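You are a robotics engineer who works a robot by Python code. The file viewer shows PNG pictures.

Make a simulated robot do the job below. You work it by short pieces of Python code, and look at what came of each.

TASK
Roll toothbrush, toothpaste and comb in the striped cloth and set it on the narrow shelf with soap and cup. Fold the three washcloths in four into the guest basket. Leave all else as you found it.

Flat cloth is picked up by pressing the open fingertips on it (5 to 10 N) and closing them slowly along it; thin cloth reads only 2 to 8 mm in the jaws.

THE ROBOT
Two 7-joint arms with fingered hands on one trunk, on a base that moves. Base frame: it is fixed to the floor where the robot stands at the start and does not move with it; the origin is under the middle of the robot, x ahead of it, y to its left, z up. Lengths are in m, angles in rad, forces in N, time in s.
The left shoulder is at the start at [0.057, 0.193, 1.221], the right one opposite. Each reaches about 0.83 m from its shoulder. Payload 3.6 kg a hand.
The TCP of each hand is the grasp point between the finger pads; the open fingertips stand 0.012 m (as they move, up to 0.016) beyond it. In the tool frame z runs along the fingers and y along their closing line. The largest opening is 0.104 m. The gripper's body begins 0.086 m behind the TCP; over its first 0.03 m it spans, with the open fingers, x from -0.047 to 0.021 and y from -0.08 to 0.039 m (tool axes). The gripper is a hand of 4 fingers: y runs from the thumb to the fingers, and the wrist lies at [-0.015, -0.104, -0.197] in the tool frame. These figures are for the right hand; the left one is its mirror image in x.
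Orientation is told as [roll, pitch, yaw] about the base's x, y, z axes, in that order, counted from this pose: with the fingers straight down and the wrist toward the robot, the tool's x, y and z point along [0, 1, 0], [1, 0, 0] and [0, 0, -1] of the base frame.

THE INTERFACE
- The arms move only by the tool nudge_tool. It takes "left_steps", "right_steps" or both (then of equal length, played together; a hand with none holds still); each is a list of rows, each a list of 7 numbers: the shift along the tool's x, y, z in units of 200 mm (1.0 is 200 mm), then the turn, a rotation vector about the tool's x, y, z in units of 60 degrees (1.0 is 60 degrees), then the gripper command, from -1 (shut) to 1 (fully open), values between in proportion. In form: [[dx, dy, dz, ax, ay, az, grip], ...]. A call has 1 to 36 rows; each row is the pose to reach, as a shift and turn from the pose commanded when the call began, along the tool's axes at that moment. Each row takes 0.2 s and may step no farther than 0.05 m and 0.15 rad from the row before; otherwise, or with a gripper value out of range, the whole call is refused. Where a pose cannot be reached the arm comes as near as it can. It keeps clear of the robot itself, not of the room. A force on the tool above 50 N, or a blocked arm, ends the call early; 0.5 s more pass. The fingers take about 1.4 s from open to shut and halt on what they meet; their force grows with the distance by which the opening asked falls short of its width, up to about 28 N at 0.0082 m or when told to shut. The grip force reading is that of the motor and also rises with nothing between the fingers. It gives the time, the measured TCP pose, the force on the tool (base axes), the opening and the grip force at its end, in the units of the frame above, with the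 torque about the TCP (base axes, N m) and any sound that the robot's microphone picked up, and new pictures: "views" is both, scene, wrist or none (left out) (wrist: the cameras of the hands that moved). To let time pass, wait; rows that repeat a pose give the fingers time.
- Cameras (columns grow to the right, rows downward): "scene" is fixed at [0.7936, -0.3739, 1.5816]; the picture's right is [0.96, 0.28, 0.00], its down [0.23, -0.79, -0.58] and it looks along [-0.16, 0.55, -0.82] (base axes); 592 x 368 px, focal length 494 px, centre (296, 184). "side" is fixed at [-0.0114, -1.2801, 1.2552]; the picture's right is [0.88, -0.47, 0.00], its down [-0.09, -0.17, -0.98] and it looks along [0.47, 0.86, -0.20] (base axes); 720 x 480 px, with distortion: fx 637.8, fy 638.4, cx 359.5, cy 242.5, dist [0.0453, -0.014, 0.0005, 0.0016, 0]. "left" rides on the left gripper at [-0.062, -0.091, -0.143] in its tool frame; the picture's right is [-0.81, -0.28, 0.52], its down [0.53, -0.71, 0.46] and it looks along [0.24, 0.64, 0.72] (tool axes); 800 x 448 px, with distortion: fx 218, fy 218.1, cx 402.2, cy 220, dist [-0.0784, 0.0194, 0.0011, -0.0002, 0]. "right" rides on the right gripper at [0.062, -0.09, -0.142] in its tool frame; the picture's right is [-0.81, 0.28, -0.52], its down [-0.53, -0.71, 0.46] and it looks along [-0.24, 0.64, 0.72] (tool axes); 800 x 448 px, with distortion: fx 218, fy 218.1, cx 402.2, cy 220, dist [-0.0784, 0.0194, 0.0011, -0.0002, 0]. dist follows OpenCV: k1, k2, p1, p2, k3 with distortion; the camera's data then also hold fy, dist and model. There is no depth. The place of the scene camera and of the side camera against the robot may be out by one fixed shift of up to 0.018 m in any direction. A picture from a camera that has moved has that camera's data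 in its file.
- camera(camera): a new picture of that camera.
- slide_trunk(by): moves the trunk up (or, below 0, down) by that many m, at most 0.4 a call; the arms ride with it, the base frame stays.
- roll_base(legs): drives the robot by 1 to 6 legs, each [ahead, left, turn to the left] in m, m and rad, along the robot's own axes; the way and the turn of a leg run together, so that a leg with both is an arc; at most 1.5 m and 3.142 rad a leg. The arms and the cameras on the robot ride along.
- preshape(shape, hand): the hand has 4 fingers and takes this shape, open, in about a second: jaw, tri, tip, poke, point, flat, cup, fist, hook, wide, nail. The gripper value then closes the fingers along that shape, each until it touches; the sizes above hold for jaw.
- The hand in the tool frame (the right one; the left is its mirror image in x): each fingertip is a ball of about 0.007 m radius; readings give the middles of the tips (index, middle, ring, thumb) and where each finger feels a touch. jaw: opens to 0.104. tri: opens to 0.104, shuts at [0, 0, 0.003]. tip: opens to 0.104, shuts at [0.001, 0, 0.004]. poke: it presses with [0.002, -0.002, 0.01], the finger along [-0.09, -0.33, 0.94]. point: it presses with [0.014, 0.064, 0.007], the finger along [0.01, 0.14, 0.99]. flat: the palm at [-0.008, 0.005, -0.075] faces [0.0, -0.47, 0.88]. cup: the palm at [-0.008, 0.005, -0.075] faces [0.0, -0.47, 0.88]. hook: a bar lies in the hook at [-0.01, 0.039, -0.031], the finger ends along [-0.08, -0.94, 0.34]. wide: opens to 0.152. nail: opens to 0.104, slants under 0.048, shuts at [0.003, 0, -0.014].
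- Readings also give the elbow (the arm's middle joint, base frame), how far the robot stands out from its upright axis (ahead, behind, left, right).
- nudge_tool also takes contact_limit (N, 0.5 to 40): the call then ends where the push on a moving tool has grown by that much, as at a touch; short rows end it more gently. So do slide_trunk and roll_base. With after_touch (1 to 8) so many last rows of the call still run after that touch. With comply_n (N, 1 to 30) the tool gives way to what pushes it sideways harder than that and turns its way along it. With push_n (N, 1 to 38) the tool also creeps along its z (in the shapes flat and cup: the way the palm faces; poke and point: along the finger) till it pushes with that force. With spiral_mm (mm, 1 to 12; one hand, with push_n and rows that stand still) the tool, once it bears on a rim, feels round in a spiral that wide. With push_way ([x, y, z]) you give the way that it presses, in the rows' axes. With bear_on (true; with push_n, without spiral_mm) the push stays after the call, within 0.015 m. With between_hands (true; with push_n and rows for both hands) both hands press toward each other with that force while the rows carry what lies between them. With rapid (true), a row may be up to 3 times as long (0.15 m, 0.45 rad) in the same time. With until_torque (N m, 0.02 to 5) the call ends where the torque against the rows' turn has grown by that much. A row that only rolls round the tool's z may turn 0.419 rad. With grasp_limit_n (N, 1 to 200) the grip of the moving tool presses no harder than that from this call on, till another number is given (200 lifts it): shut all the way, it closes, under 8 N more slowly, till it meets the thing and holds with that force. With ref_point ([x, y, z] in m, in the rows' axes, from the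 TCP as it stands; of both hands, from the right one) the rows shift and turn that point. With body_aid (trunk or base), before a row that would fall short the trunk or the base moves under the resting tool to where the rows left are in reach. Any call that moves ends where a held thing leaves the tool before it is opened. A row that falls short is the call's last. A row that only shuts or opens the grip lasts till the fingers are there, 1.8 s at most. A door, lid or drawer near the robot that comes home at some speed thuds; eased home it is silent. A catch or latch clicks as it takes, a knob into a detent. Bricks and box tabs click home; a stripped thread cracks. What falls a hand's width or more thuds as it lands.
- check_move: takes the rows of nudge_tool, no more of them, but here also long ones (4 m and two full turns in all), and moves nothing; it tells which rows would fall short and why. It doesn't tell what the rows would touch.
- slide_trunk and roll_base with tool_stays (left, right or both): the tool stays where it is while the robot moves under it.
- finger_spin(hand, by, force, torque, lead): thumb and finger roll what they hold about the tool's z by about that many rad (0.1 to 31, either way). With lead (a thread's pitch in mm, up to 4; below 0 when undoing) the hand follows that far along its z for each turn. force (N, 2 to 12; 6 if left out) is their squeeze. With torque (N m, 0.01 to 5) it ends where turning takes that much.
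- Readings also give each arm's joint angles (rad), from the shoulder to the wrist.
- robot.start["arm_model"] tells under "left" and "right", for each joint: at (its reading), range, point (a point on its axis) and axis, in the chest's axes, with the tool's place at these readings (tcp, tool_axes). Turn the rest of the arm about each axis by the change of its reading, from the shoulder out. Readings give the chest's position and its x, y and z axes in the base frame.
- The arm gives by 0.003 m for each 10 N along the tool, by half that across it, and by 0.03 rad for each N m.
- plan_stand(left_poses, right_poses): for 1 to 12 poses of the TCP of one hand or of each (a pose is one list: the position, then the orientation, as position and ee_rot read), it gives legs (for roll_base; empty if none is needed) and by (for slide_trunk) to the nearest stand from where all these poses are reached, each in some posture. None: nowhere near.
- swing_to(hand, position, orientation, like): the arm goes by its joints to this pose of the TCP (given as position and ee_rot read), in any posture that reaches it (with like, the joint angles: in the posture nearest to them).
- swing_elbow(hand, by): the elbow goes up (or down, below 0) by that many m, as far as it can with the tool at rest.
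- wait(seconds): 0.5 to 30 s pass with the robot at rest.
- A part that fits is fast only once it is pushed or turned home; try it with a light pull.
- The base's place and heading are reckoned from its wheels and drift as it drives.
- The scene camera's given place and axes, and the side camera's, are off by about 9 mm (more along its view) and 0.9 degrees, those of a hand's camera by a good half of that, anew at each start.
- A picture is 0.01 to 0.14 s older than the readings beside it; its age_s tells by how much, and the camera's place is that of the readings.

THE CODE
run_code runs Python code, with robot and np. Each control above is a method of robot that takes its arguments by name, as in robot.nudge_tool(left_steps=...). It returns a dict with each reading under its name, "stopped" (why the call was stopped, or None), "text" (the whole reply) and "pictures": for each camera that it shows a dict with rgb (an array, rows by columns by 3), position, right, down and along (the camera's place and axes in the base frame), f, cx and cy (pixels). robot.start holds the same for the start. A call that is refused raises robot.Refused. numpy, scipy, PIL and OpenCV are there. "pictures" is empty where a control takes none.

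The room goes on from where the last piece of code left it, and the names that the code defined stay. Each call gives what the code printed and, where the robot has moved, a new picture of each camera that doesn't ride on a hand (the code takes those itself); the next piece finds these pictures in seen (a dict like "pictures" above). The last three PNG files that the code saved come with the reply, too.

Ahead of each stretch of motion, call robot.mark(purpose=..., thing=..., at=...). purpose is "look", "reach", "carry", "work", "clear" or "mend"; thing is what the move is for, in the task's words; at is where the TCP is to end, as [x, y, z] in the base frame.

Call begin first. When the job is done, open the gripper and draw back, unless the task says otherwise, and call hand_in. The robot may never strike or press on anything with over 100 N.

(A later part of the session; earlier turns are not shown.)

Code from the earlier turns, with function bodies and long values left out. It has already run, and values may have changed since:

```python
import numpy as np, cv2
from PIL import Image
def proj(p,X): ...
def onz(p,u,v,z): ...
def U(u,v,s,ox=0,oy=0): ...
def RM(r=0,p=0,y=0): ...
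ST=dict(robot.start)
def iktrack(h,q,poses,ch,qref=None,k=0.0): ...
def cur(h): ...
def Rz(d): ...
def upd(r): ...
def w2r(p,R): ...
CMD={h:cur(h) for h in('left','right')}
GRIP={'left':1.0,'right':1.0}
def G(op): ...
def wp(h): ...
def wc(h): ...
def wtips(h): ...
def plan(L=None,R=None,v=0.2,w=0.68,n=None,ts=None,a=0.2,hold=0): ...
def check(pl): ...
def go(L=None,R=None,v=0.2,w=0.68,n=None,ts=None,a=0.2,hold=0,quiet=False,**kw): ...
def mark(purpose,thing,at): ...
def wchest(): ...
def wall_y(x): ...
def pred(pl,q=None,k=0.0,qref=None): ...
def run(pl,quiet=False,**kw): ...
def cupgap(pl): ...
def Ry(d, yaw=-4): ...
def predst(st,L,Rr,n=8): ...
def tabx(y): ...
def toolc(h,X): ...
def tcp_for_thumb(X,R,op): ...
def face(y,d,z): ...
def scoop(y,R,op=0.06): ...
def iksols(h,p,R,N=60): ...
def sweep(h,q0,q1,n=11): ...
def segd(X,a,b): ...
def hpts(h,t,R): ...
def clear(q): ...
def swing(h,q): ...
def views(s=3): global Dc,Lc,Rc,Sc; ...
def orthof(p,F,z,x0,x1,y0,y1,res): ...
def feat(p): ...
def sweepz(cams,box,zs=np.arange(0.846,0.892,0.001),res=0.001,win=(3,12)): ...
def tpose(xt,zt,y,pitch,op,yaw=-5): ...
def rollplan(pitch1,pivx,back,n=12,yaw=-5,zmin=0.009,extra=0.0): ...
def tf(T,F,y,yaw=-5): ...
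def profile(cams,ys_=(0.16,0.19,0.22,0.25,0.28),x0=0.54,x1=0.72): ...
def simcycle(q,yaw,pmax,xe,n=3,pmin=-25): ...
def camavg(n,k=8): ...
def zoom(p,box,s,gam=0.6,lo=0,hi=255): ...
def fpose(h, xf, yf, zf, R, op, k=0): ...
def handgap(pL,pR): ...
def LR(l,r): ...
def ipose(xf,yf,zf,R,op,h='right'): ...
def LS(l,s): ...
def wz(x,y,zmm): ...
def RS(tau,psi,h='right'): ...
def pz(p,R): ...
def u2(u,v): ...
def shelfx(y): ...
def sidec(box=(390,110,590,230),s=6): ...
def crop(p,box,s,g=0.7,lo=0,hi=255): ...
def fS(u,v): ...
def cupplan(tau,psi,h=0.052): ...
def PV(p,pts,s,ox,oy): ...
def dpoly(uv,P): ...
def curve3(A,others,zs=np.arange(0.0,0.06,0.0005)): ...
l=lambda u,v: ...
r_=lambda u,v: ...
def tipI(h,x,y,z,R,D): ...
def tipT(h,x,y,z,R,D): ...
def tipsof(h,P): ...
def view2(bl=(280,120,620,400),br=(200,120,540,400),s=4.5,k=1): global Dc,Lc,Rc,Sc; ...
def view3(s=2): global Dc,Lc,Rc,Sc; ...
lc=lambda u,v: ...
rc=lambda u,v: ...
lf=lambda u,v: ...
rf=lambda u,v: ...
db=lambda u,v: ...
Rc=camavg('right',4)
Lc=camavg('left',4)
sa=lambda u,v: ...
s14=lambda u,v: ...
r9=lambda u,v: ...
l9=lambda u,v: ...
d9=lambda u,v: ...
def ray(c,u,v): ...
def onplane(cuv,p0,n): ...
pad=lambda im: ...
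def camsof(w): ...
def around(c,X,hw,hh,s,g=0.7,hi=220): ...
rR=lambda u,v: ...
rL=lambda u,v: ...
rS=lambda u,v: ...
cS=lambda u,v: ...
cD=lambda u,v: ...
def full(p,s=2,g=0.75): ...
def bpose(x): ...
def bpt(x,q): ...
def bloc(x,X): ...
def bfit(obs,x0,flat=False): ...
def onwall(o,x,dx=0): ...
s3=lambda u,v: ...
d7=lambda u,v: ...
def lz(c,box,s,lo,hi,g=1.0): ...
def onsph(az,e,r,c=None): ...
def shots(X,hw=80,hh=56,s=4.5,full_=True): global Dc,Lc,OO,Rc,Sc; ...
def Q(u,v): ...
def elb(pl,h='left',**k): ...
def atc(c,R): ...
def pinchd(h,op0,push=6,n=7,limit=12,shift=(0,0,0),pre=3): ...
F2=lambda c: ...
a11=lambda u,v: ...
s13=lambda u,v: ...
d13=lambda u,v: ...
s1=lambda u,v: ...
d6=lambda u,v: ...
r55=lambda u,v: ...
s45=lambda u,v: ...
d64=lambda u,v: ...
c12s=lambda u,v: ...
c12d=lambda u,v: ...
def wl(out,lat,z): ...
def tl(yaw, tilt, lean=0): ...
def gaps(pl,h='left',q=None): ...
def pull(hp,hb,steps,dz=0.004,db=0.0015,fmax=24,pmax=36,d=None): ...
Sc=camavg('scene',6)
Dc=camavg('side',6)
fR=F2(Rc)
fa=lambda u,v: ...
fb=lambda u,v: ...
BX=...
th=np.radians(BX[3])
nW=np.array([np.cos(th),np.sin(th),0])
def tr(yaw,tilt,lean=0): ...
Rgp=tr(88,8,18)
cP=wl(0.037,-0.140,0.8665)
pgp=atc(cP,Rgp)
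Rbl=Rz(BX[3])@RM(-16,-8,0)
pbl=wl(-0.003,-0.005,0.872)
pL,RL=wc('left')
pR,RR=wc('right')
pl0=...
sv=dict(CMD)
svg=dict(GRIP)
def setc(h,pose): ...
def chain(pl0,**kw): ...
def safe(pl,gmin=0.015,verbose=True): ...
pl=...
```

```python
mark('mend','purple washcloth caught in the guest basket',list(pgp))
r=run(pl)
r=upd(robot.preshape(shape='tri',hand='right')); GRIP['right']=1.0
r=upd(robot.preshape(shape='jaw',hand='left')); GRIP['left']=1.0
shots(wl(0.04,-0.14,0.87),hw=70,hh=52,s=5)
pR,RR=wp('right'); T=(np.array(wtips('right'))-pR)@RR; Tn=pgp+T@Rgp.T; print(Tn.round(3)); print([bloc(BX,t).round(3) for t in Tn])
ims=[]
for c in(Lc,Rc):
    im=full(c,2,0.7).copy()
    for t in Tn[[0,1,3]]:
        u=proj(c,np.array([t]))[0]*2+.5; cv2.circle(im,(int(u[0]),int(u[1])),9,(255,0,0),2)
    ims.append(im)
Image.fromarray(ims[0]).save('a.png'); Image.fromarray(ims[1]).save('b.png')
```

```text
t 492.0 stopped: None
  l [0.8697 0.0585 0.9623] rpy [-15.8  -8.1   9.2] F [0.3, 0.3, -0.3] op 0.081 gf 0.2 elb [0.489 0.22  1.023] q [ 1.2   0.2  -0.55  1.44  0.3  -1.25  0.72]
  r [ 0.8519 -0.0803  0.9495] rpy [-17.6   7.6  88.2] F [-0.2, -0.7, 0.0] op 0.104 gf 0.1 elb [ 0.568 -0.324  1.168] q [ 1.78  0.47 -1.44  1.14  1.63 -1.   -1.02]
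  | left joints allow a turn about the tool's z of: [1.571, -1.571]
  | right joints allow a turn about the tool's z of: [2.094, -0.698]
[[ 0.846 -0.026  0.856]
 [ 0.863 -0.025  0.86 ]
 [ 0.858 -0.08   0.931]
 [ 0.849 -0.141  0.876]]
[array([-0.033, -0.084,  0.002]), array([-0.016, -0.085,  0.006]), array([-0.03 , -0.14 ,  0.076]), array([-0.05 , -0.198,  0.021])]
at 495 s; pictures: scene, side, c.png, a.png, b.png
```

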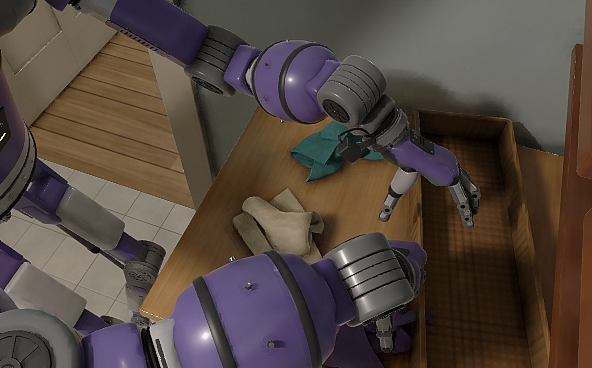

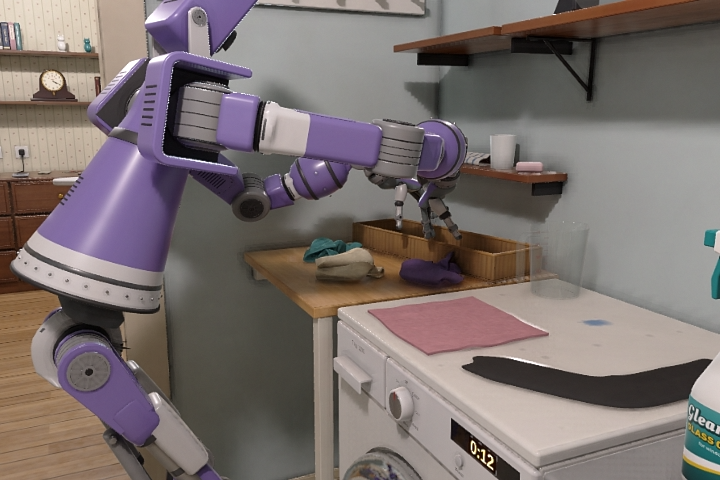

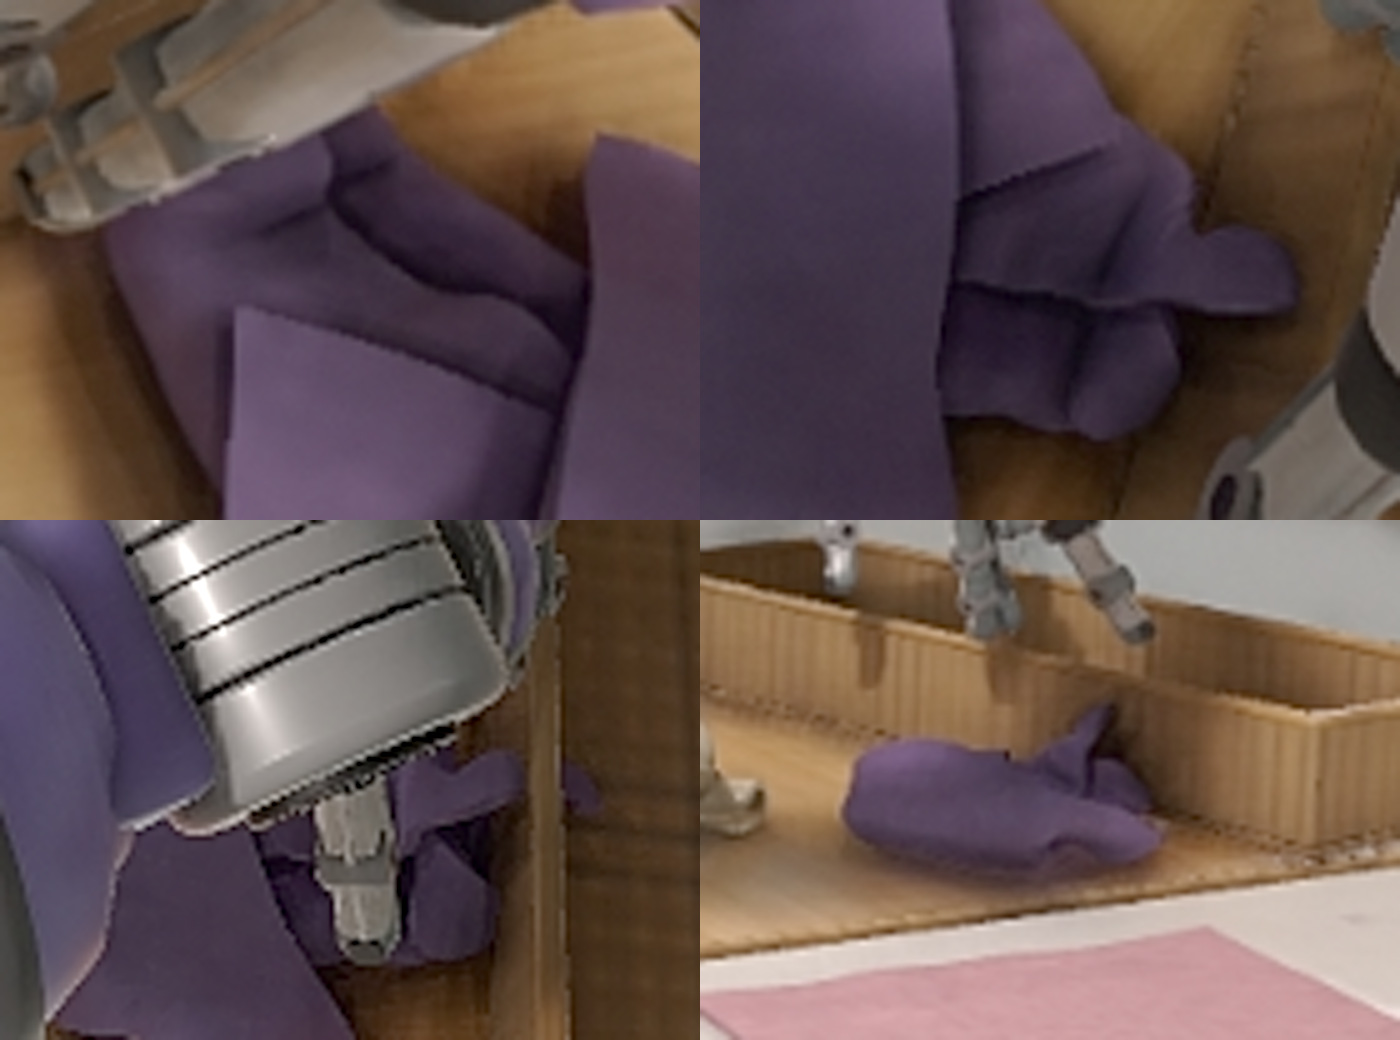

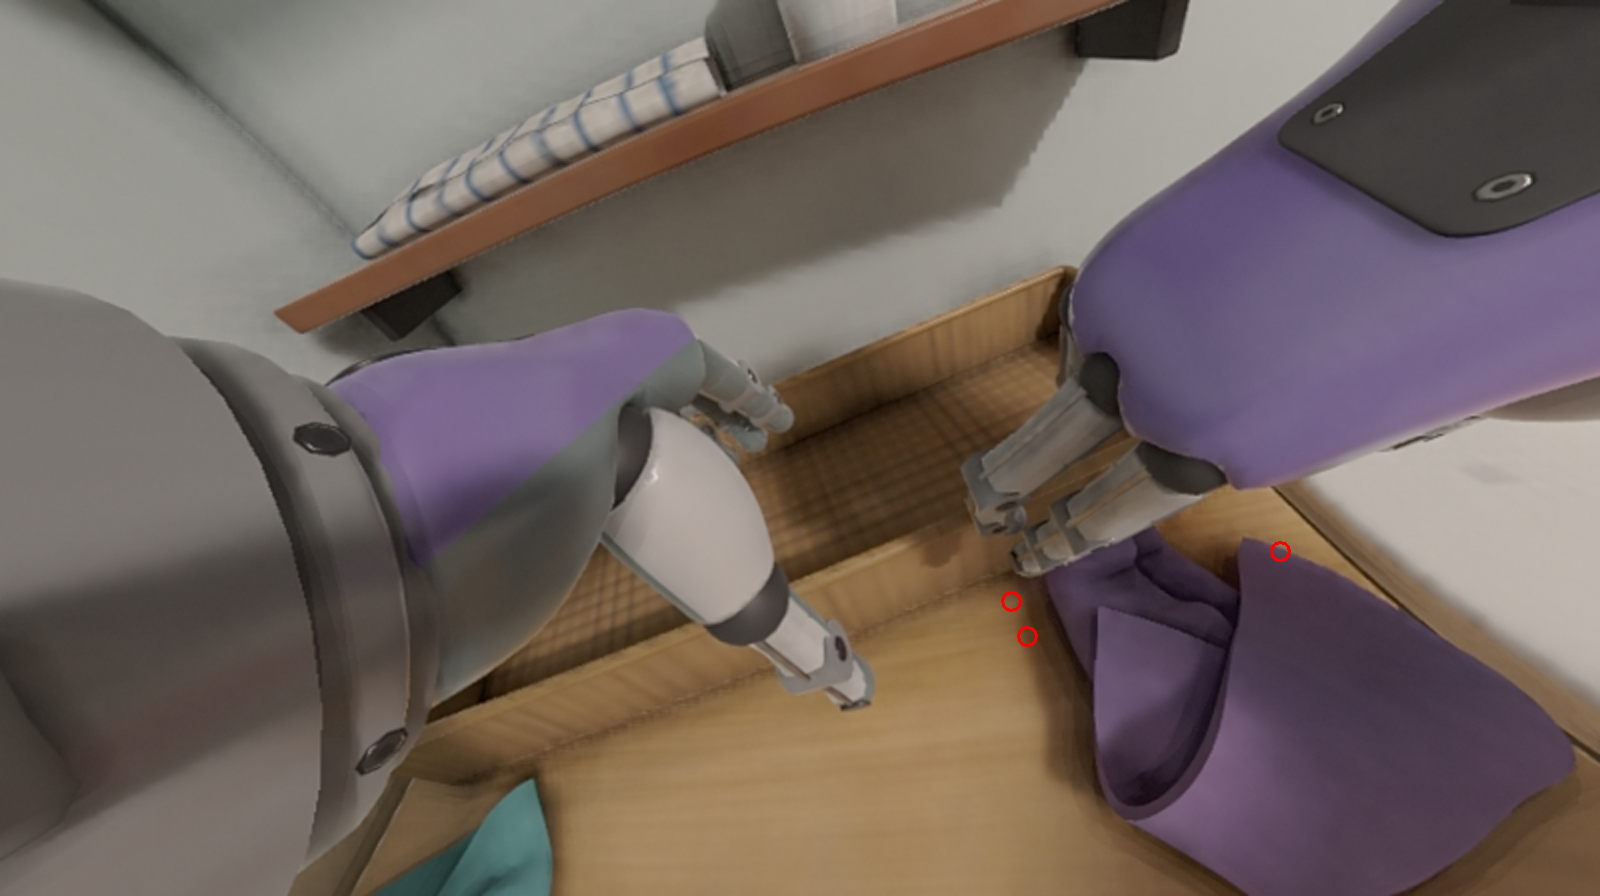

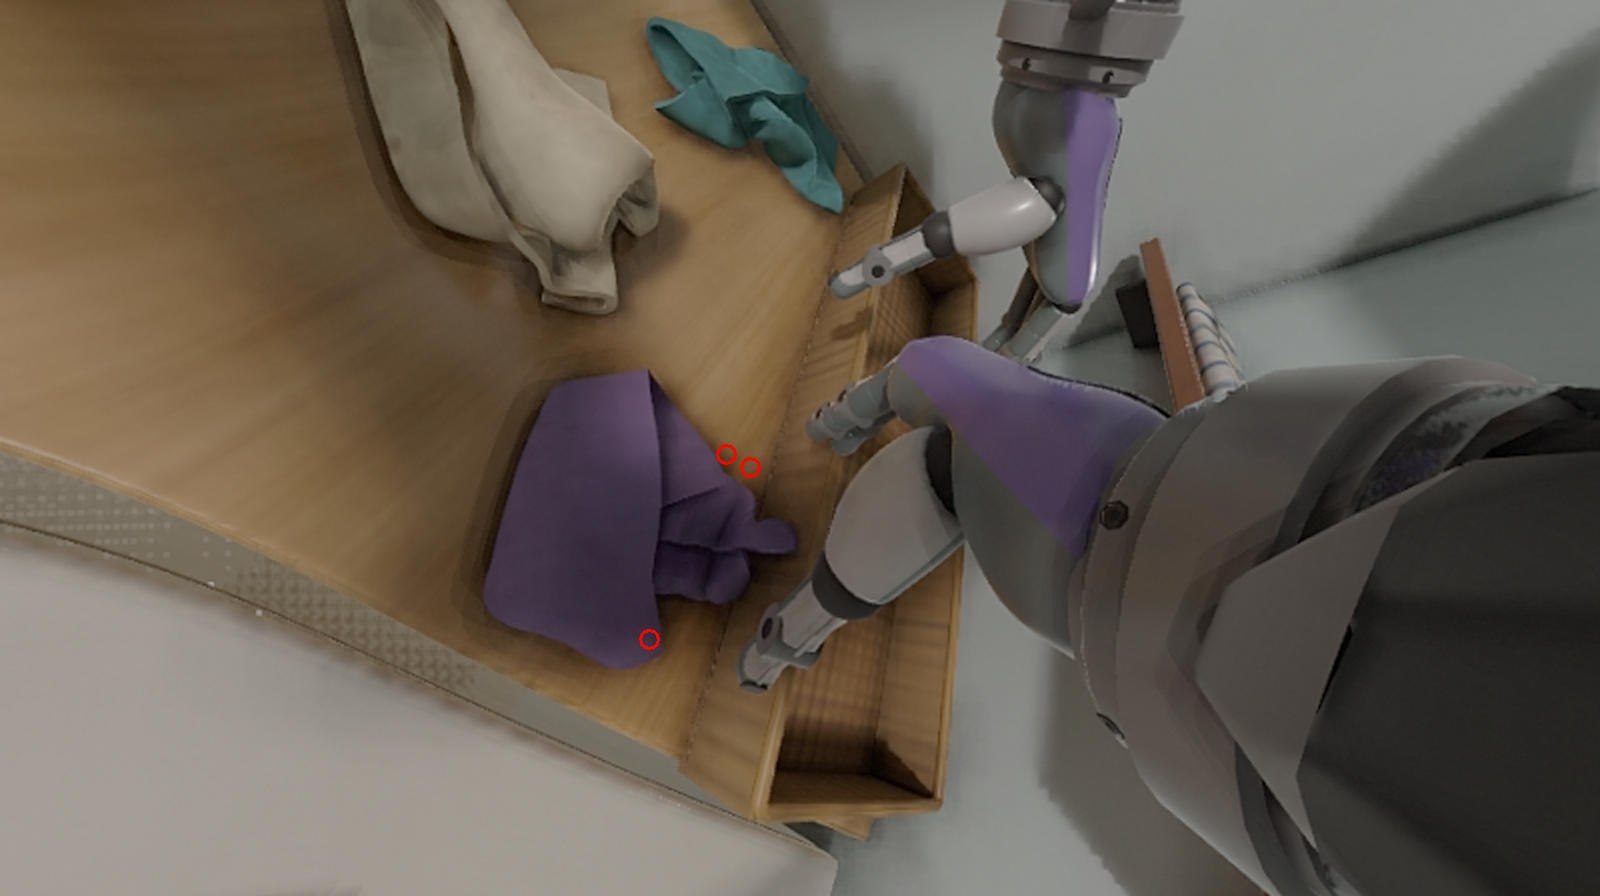

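```python
Rgp=tr(95,8,17); cP=wl(0.036,-0.140,0.8672); pgp=atc(cP,Rgp); pbl=wl(-0.003,-0.005,0.8745)
pl=plan(L=[(pbl+[0,0,0.045],Rbl,G(0.05)),(pbl+[0,0,0.004],Rbl,G(0.026)),(pbl,Rbl,G(0.012))],R=[(pgp+[0,0,0.04],Rgp,1),(pgp,Rgp,1)],v=0.08)
if safe(pl):
    r=run(pl,grasp_limit_n=200)
    n=8
    pl={'right':[(pgp+[0,0,-0.0065*min(1,s*1.15)],Rgp,G(0.104*(1-s)) if s<1 else -1) for s in np.arange(1,n+1)/n]}
    pl['right']+=[pl['right'][-1]]*3; pl['left']=[(pbl+[0,0,-0.002],Rbl,-1)]*len(pl['right'])
    if np.linalg.norm(ST['right_ft_force'])<7 and not r['stopped']: r=run(pl,grasp_limit_n=200)
    print(np.round(wtips('right'),3))
    shots(wl(0.03,-0.14,0.87),hw=70,hh=52,s=5)
```

```text
rows 9 handgap mm [55 57 58 60 61 59 59 61 60]
  left err 0.0002 q4 1.30..1.44 q6 -1.24..-1.02 elbow end [0.467 0.214 0.999] zmin 0.999 wall gap elbow 0.098 wrist 0.203
  right err 0.0002 q4 0.93..1.13 q6 -1.02..-0.96 elbow end [ 0.565 -0.298  1.129] zmin 1.129 
  safe: True
t 499.1 stopped: None
  l [0.8715 0.0579 0.8742] rpy [-15.7  -8.    9.3] F [-0.4, -0.7, -0.4] op 0.0137 gf 0.1 elb [0.471 0.221 1.003] q [ 1.13  0.22 -0.64  1.3   0.27 -1.01  0.78]
  r [ 0.8503 -0.0815  0.8689] rpy [-17.    7.5  94.9] F [-0.7, 0.5, 1.0] op 0.1028 gf 0.0 elb [ 0.564 -0.303  1.126] q [ 1.63  0.39 -1.4   0.94  1.68 -0.97 -1.32]
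  | right_touch: [[0.0105, 0.0586, 0.0093], -, -, -]
  | left joints allow a turn about the tool's z of: [1.396, -1.396]
  | right joints allow a turn about the tool's z of: [2.269, -0.349]
t 504.6 stopped: None
  r [ 0.8493 -0.0827  0.8659] rpy [-17.    7.5  94.9] F [0.2, 1.1, 3.9] op 0.0091 gf 28.2 elb [ 0.564 -0.298  1.123] q [ 1.63  0.38 -1.39  0.92  1.69 -0.96 -1.34]
  l [0.8687 0.0563 0.8729] rpy [-15.8  -8.3   9.1] F [0.1, -0.8, 1.1] op 0.0004 gf 28.3 elb [0.47  0.224 1.003] q [ 1.12  0.22 -0.64  1.31  0.27 -1.01  0.78]
  | left_mean force: [0.12, -0.1, 0.99]
  | left_touch: [[-0.0046, 0.003, 0.0032], [0.0085, 0.0016, 0.0031], [0.0281, 0.0017, 0.0021], [0.0001, -0.0011, 0.0032]]
  | right_mean force: [0.02, 1.14, 3.22]
  | right_touch: [[0.0134, 0.0105, 0.0113], -, -, -]
  | left joints allow a turn about the tool's z of: [1.396, -1.396]
  | right joints allow a turn about the tool's z of: [0.524, -0.349]
[[ 0.841 -0.073  0.858]
 [ 0.857 -0.07   0.865]
 [ 0.853 -0.077  0.937]
 [ 0.848 -0.088  0.866]]
at 505 s; pictures: scene, side, c.png, a.png, b.png
```

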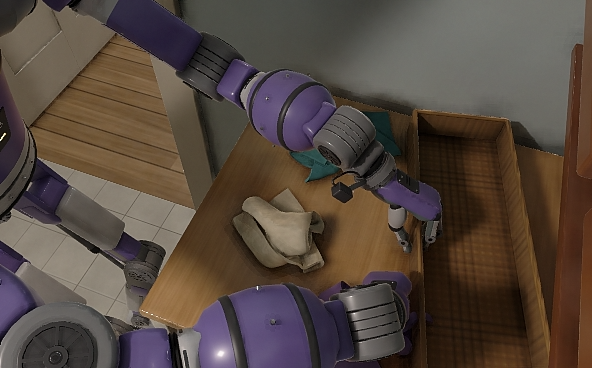

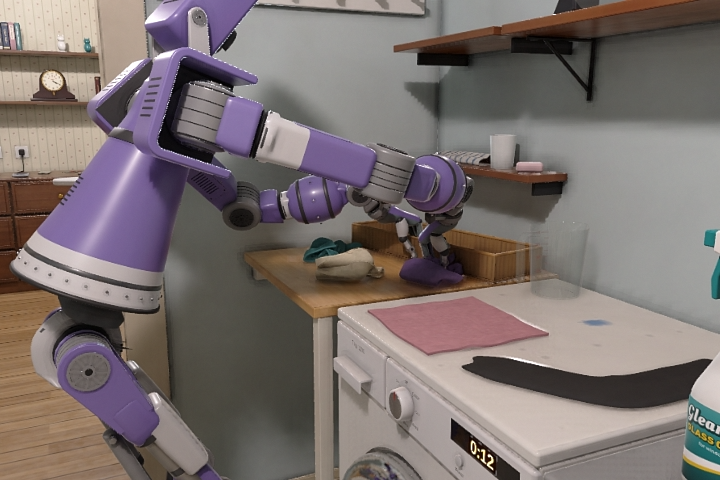

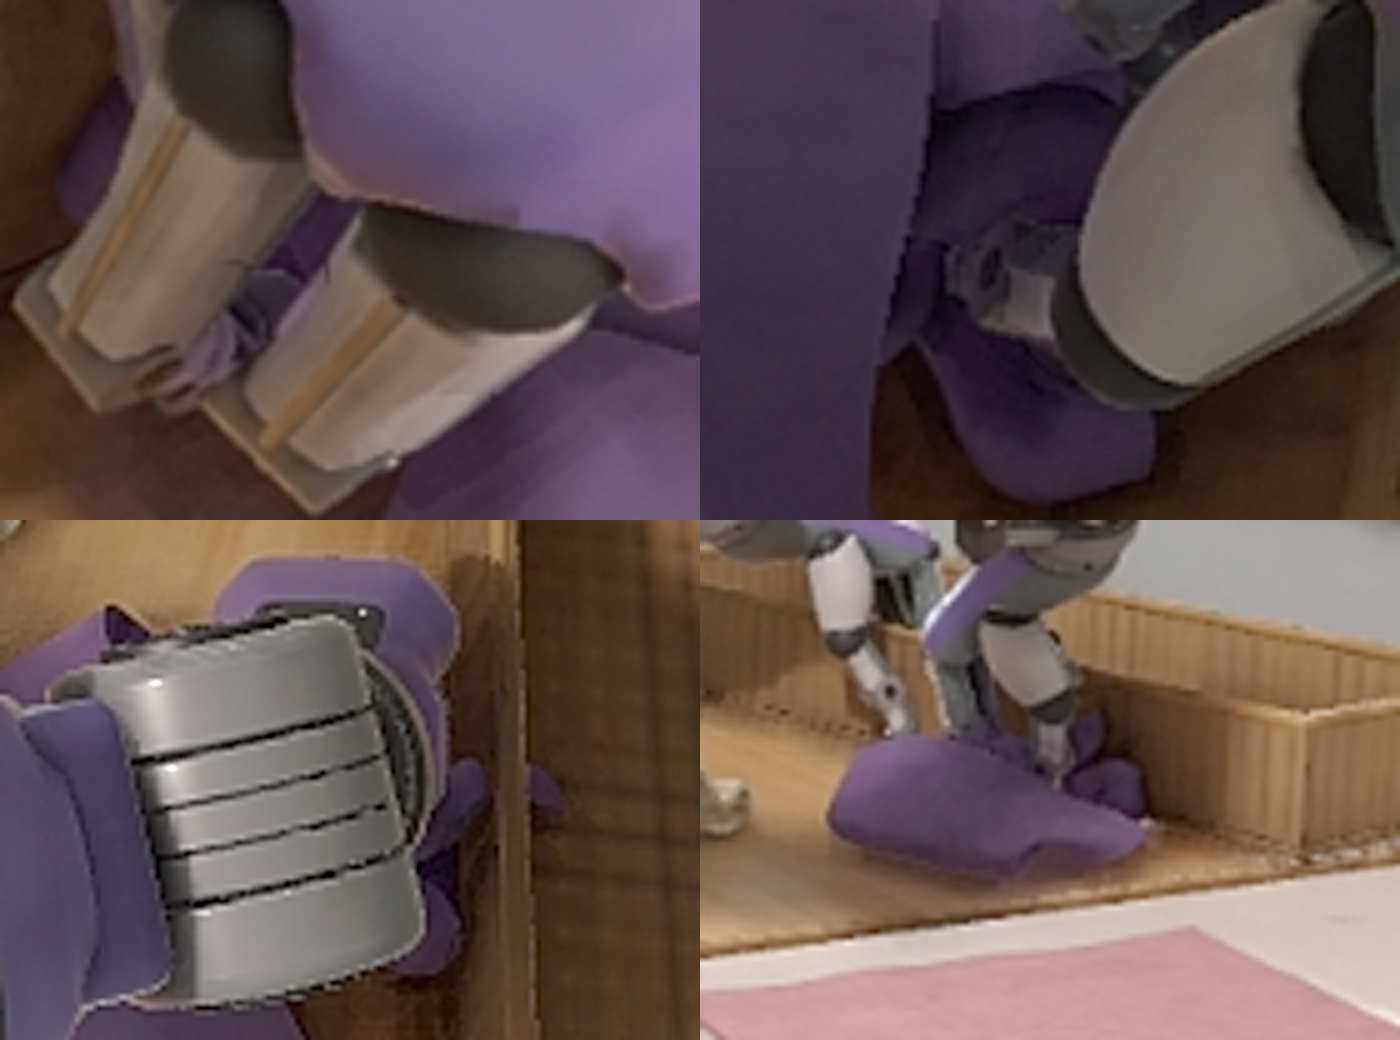

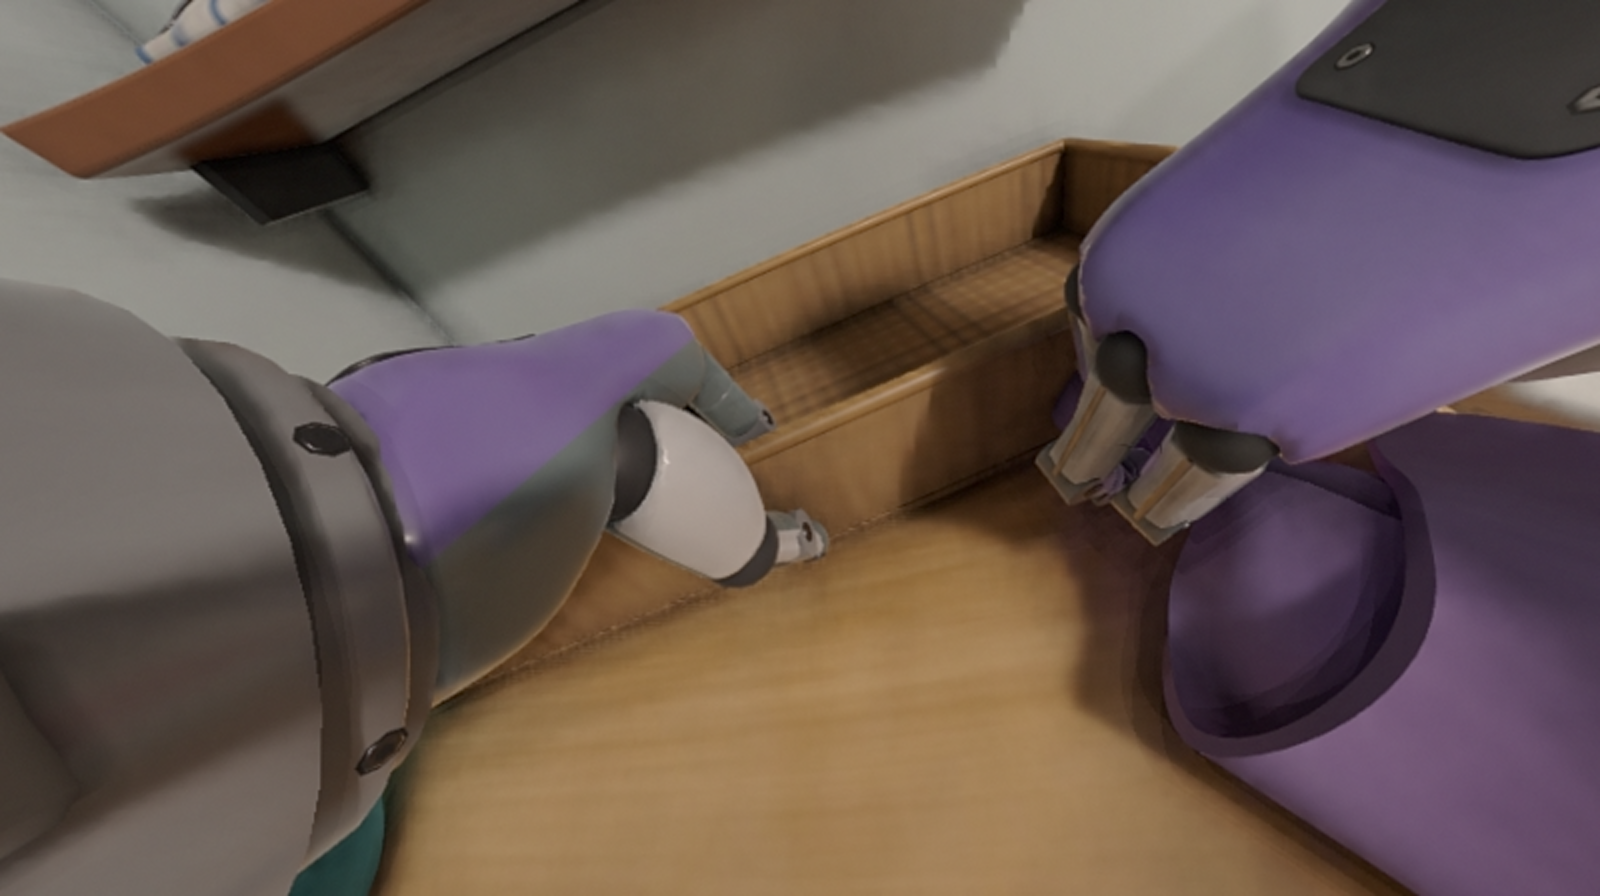

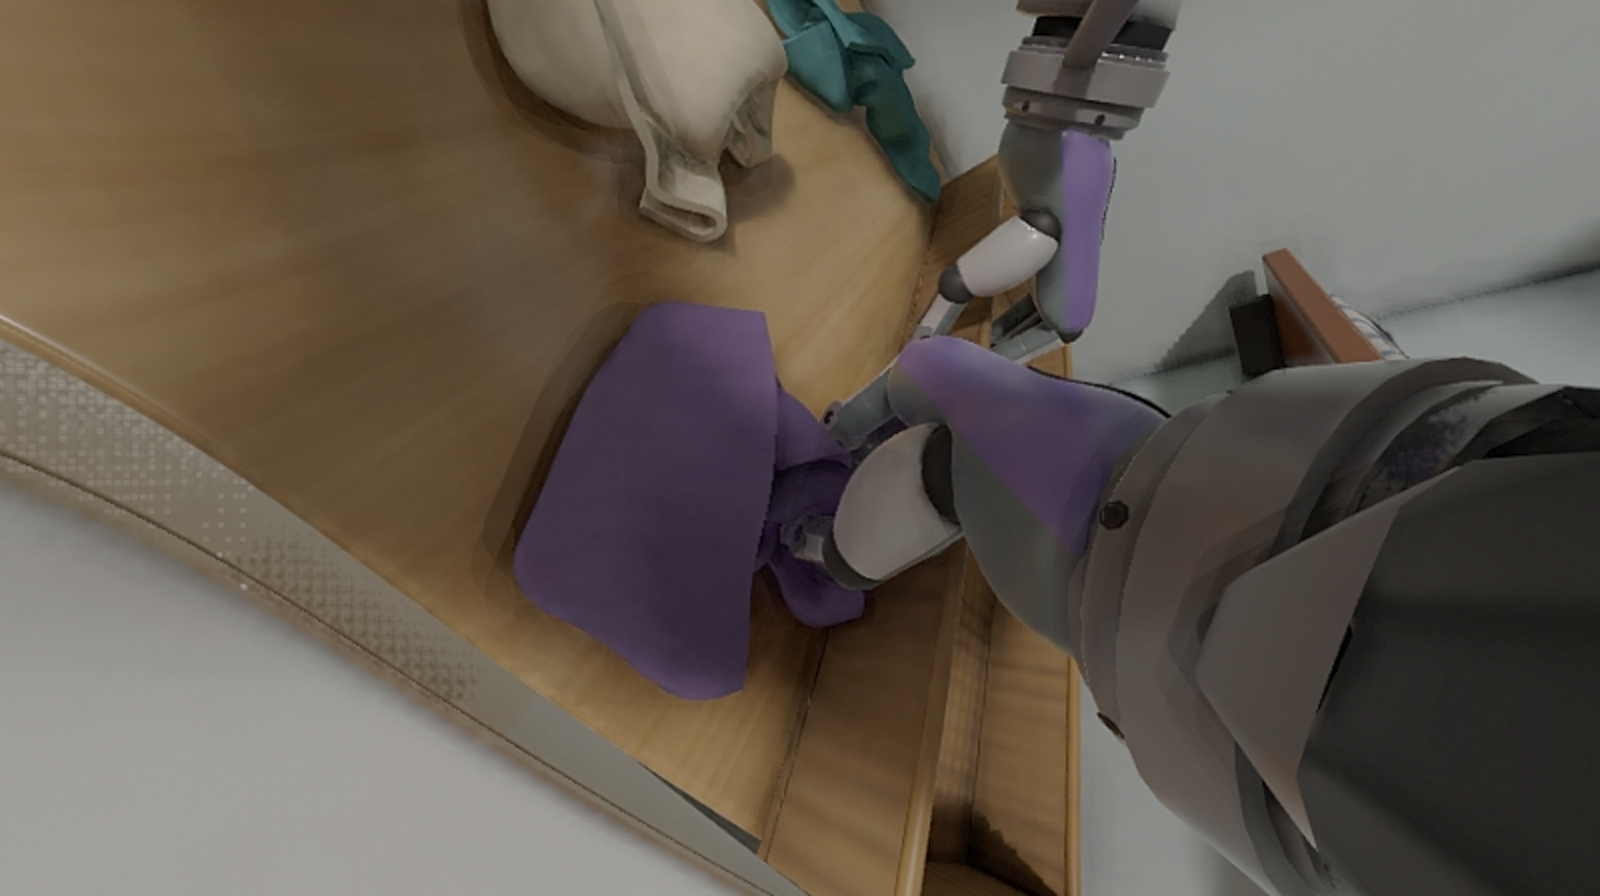

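```python
p,R=wc('right'); p=wp('right')[0]; pb,Rb=wc('left')
pl=plan(R=[(p+[0,0,0.03],tr(92,8,17),-1),(p+[0,0,0.085]+0.008*nW,tr(86,8,17),-1)],n=16,a=0)
if safe(pl):
    r=run(pl,contact_limit=11); print(ST['left_ft_force'])
    shots(wl(0.02,-0.14,0.89),hw=70,hh=52,s=5)
```

```text
rows 16 handgap mm [59 59 57 55 53 51 50 49 48 48 47 48 48 49 51 52]
  right err 0.0001 q4 0.93..1.10 q6 -1.02..-0.97 elbow end [ 0.569 -0.317  1.168] zmin 1.126 
  safe: True
t 508.7 stopped: stopped in row 16 (right hand): the force on the tool changed by as much as was asked; the commanded pose now lies on the row's line, as far along as the tool got
  r [ 0.8561 -0.0851  0.937 ] rpy [-16.7   7.8  87. ] F [1.7, 0.4, -3.8] op 0.0003 gf 27.8 elb [ 0.572 -0.318  1.164] q [ 1.75  0.45 -1.42  1.08  1.62 -1.   -1.04]
  | left_touch: [[-0.0067, 0.003, 0.0052], [0.0114, 0.0025, 0.0032], [0.0271, 0.0027, -0.0017], [0.0001, -0.0014, 0.0027]]
  | right joints allow a turn about the tool's z of: [2.094, -0.524]
  | stopped in row 16 (right hand): the force on the tool changed by as much as was asked; the commanded pose now lies on the row's line, as far along as the tool got
[-2.0, -1.3, 2.3]
at 509 s; pictures: scene, side, c.png, a.png, b.png
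```

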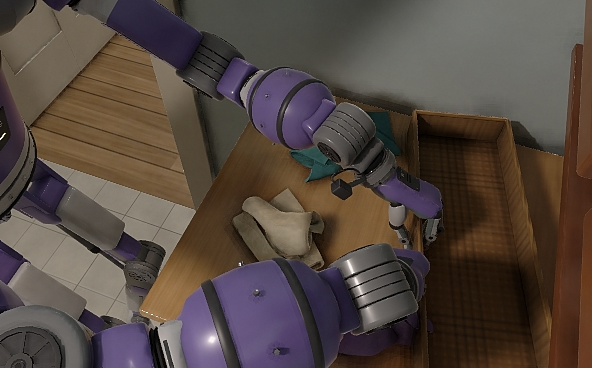

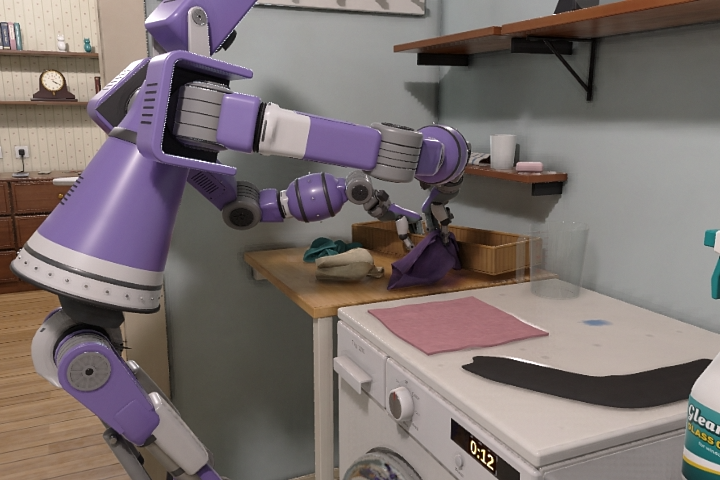

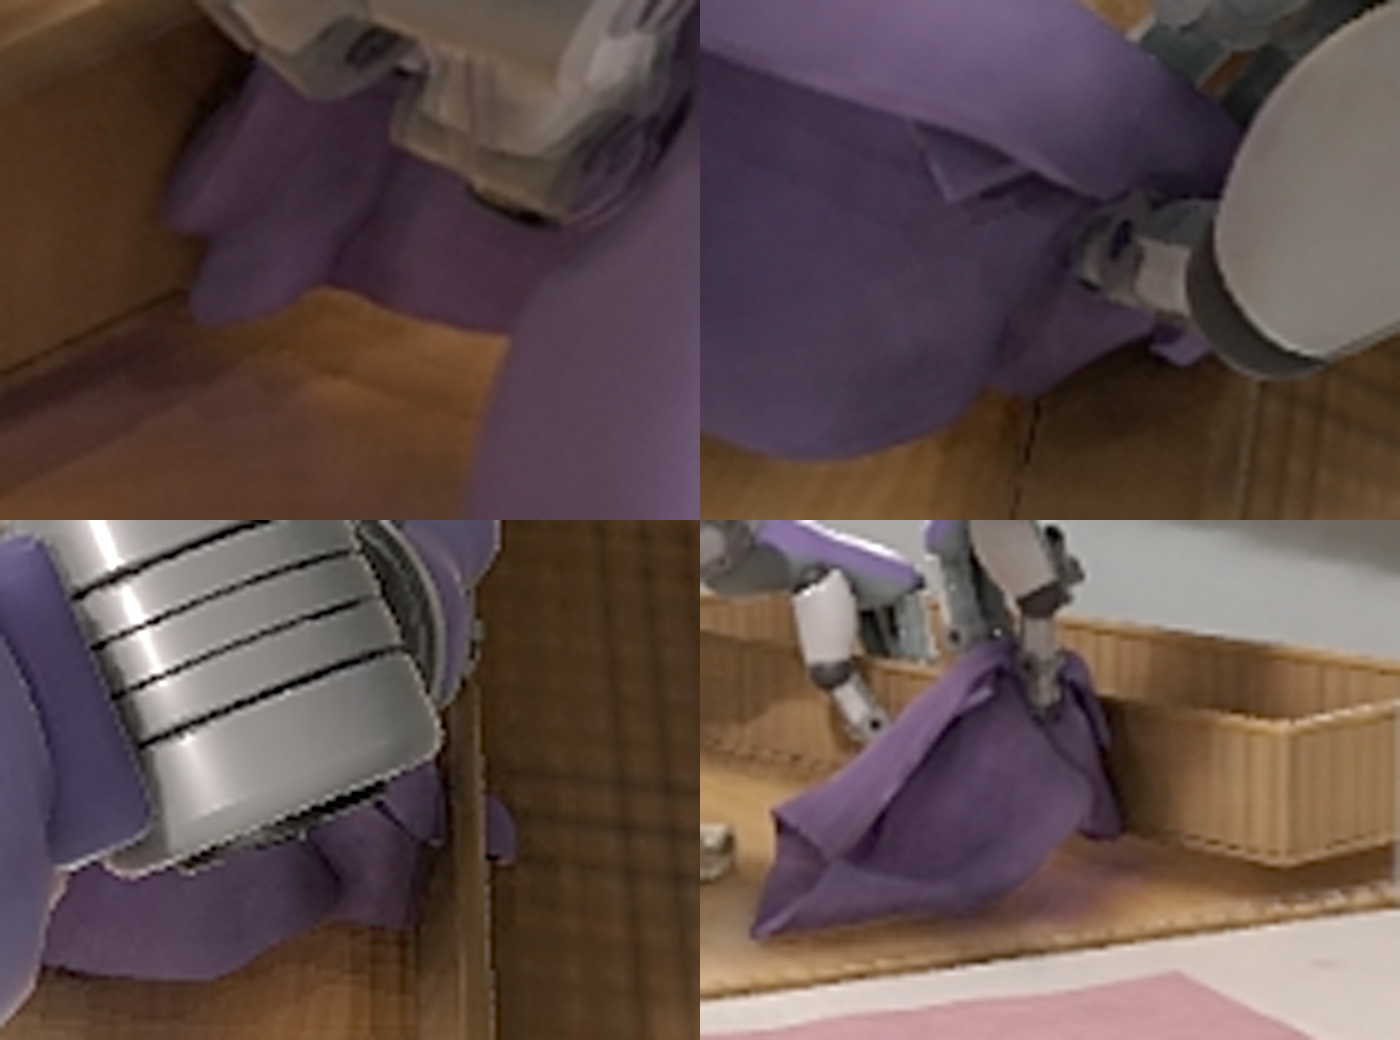

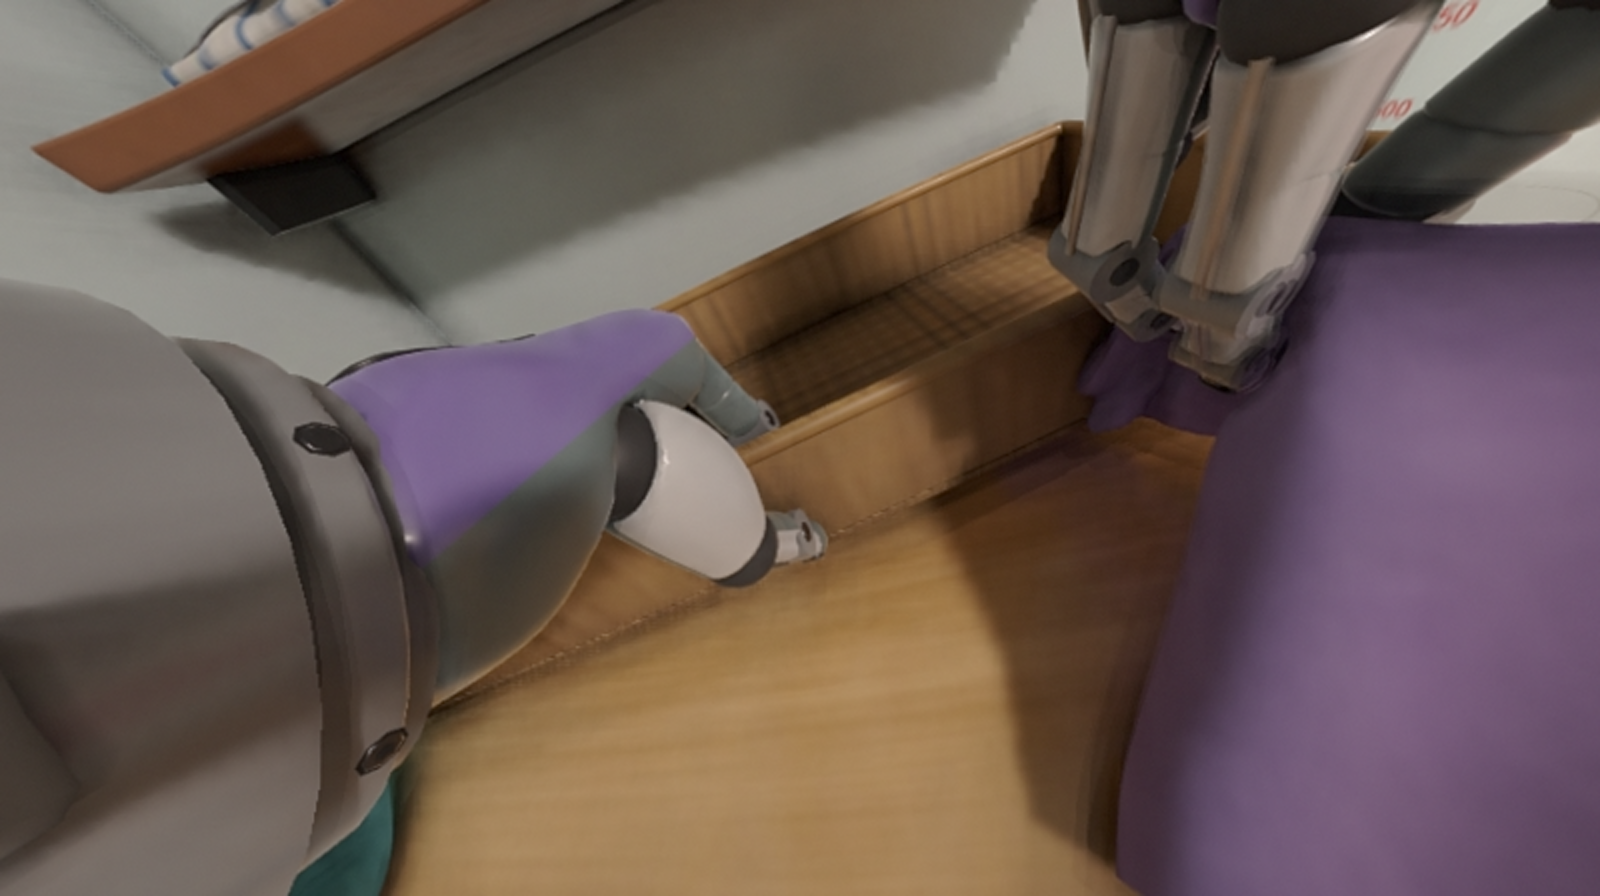

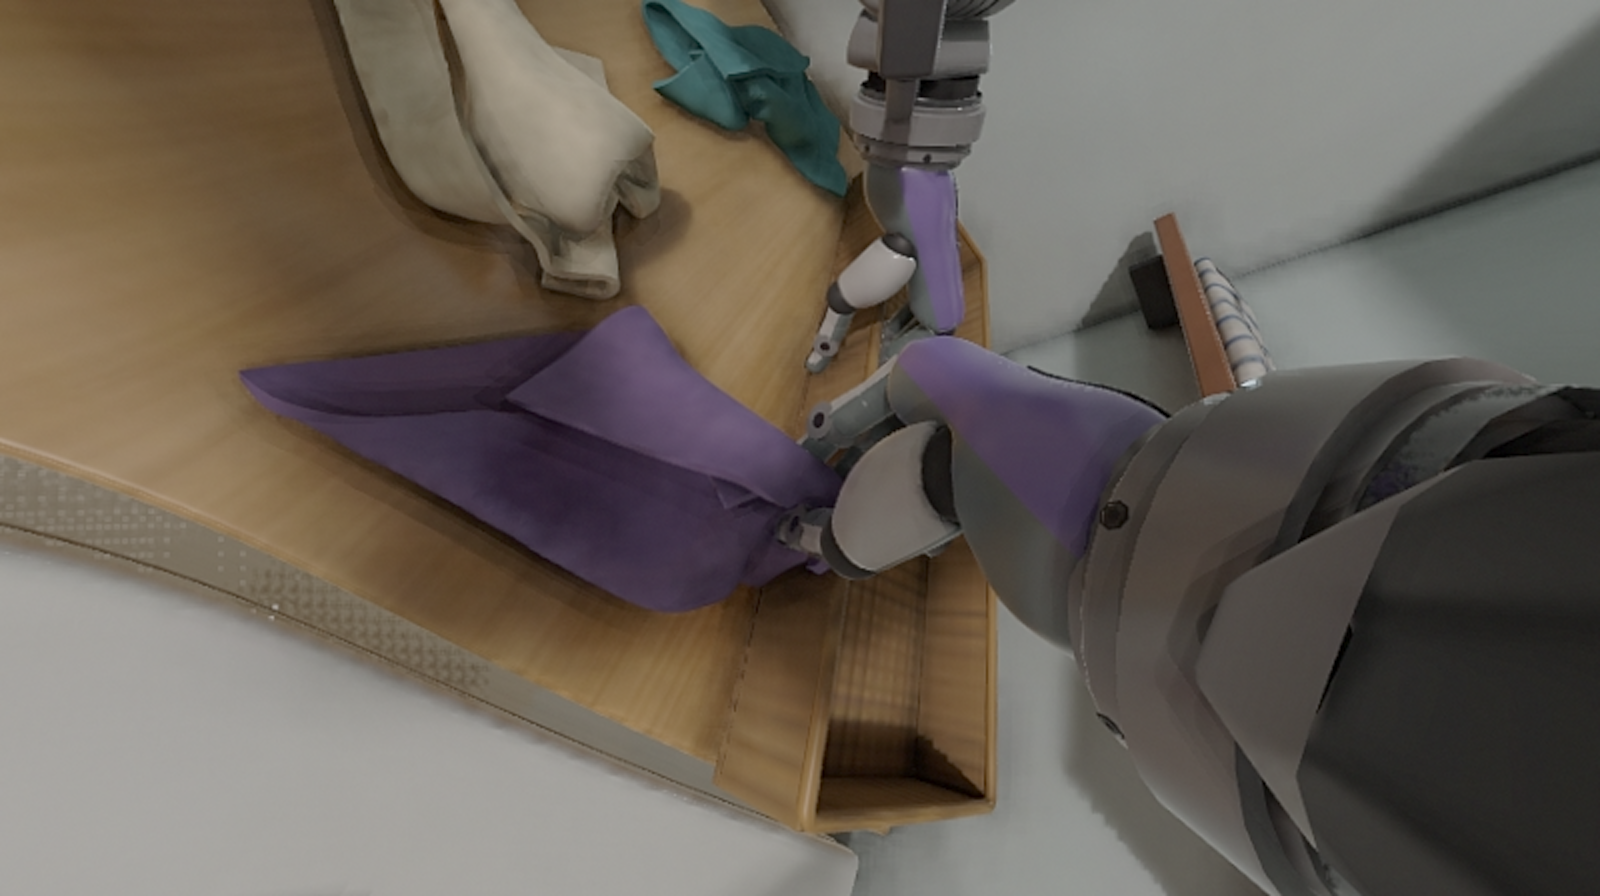

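```python
CMD['right']=cur('right')
pb,Rb=wc('left'); p,R=wc('right')
r=go(L=[(pb-[0,0,0.006],Rb,-1)],R=[(p+0.010*nW+[0,0,0.002],R,-1)],n=4,quiet=True); print(ST['right_ft_force'],ST['left_ft_force'],wp('left')[0])
pull('right','left',12,fmax=26,pmax=37,d=0.12*nW+np.array([0,0,1.]))
shots(wl(0.01,-0.14,0.90),hw=70,hh=52,s=5,full_=False)
```

```text
[0.4, 0.0, -8.3] [-1.3, 0.4, 8.3] [0.87049027 0.05522963 0.8766    ]
0 z 0.9396 F [  1.9  -0.6 -10.1] op 0.0 | brace z 0.8777 [-2.8  0.3 12. ] None
1 z 0.9427 F [  2.6  -0.5 -12.1] op 0.0 | brace z 0.8801 [-2.5  1.1 15.5] None
2 z 0.9467 F [  3.8  -0.4 -13.7] op 0.0 | brace z 0.8792 [-5.3  1.3 19.4] None
3 z 0.9502 F [  4.2  -1.  -15.7] op 0.0 | brace z 0.8802 [-6.   2.4 21.4] None
4 z 0.9515 F [  4.9  -1.  -17.7] op 0.0 | brace z 0.8805 [-7.   1.5 24.2] None
5 z 0.9559 F [  4.8  -2.3 -17.4] op 0.0 | brace z 0.8804 [-6.9  1.4 25.2] None
6 z 0.9595 F [  3.1  -1.6 -17.5] op 0.0 | brace z 0.8822 [-6.   1.7 25. ] None
7 z 0.9685 F [ 0.1 -0.1  0.1] op 0.0 | brace z 0.8687 [-0.1 -0.7  6.5] None
at 518 s; pictures: scene, side, c.png
```

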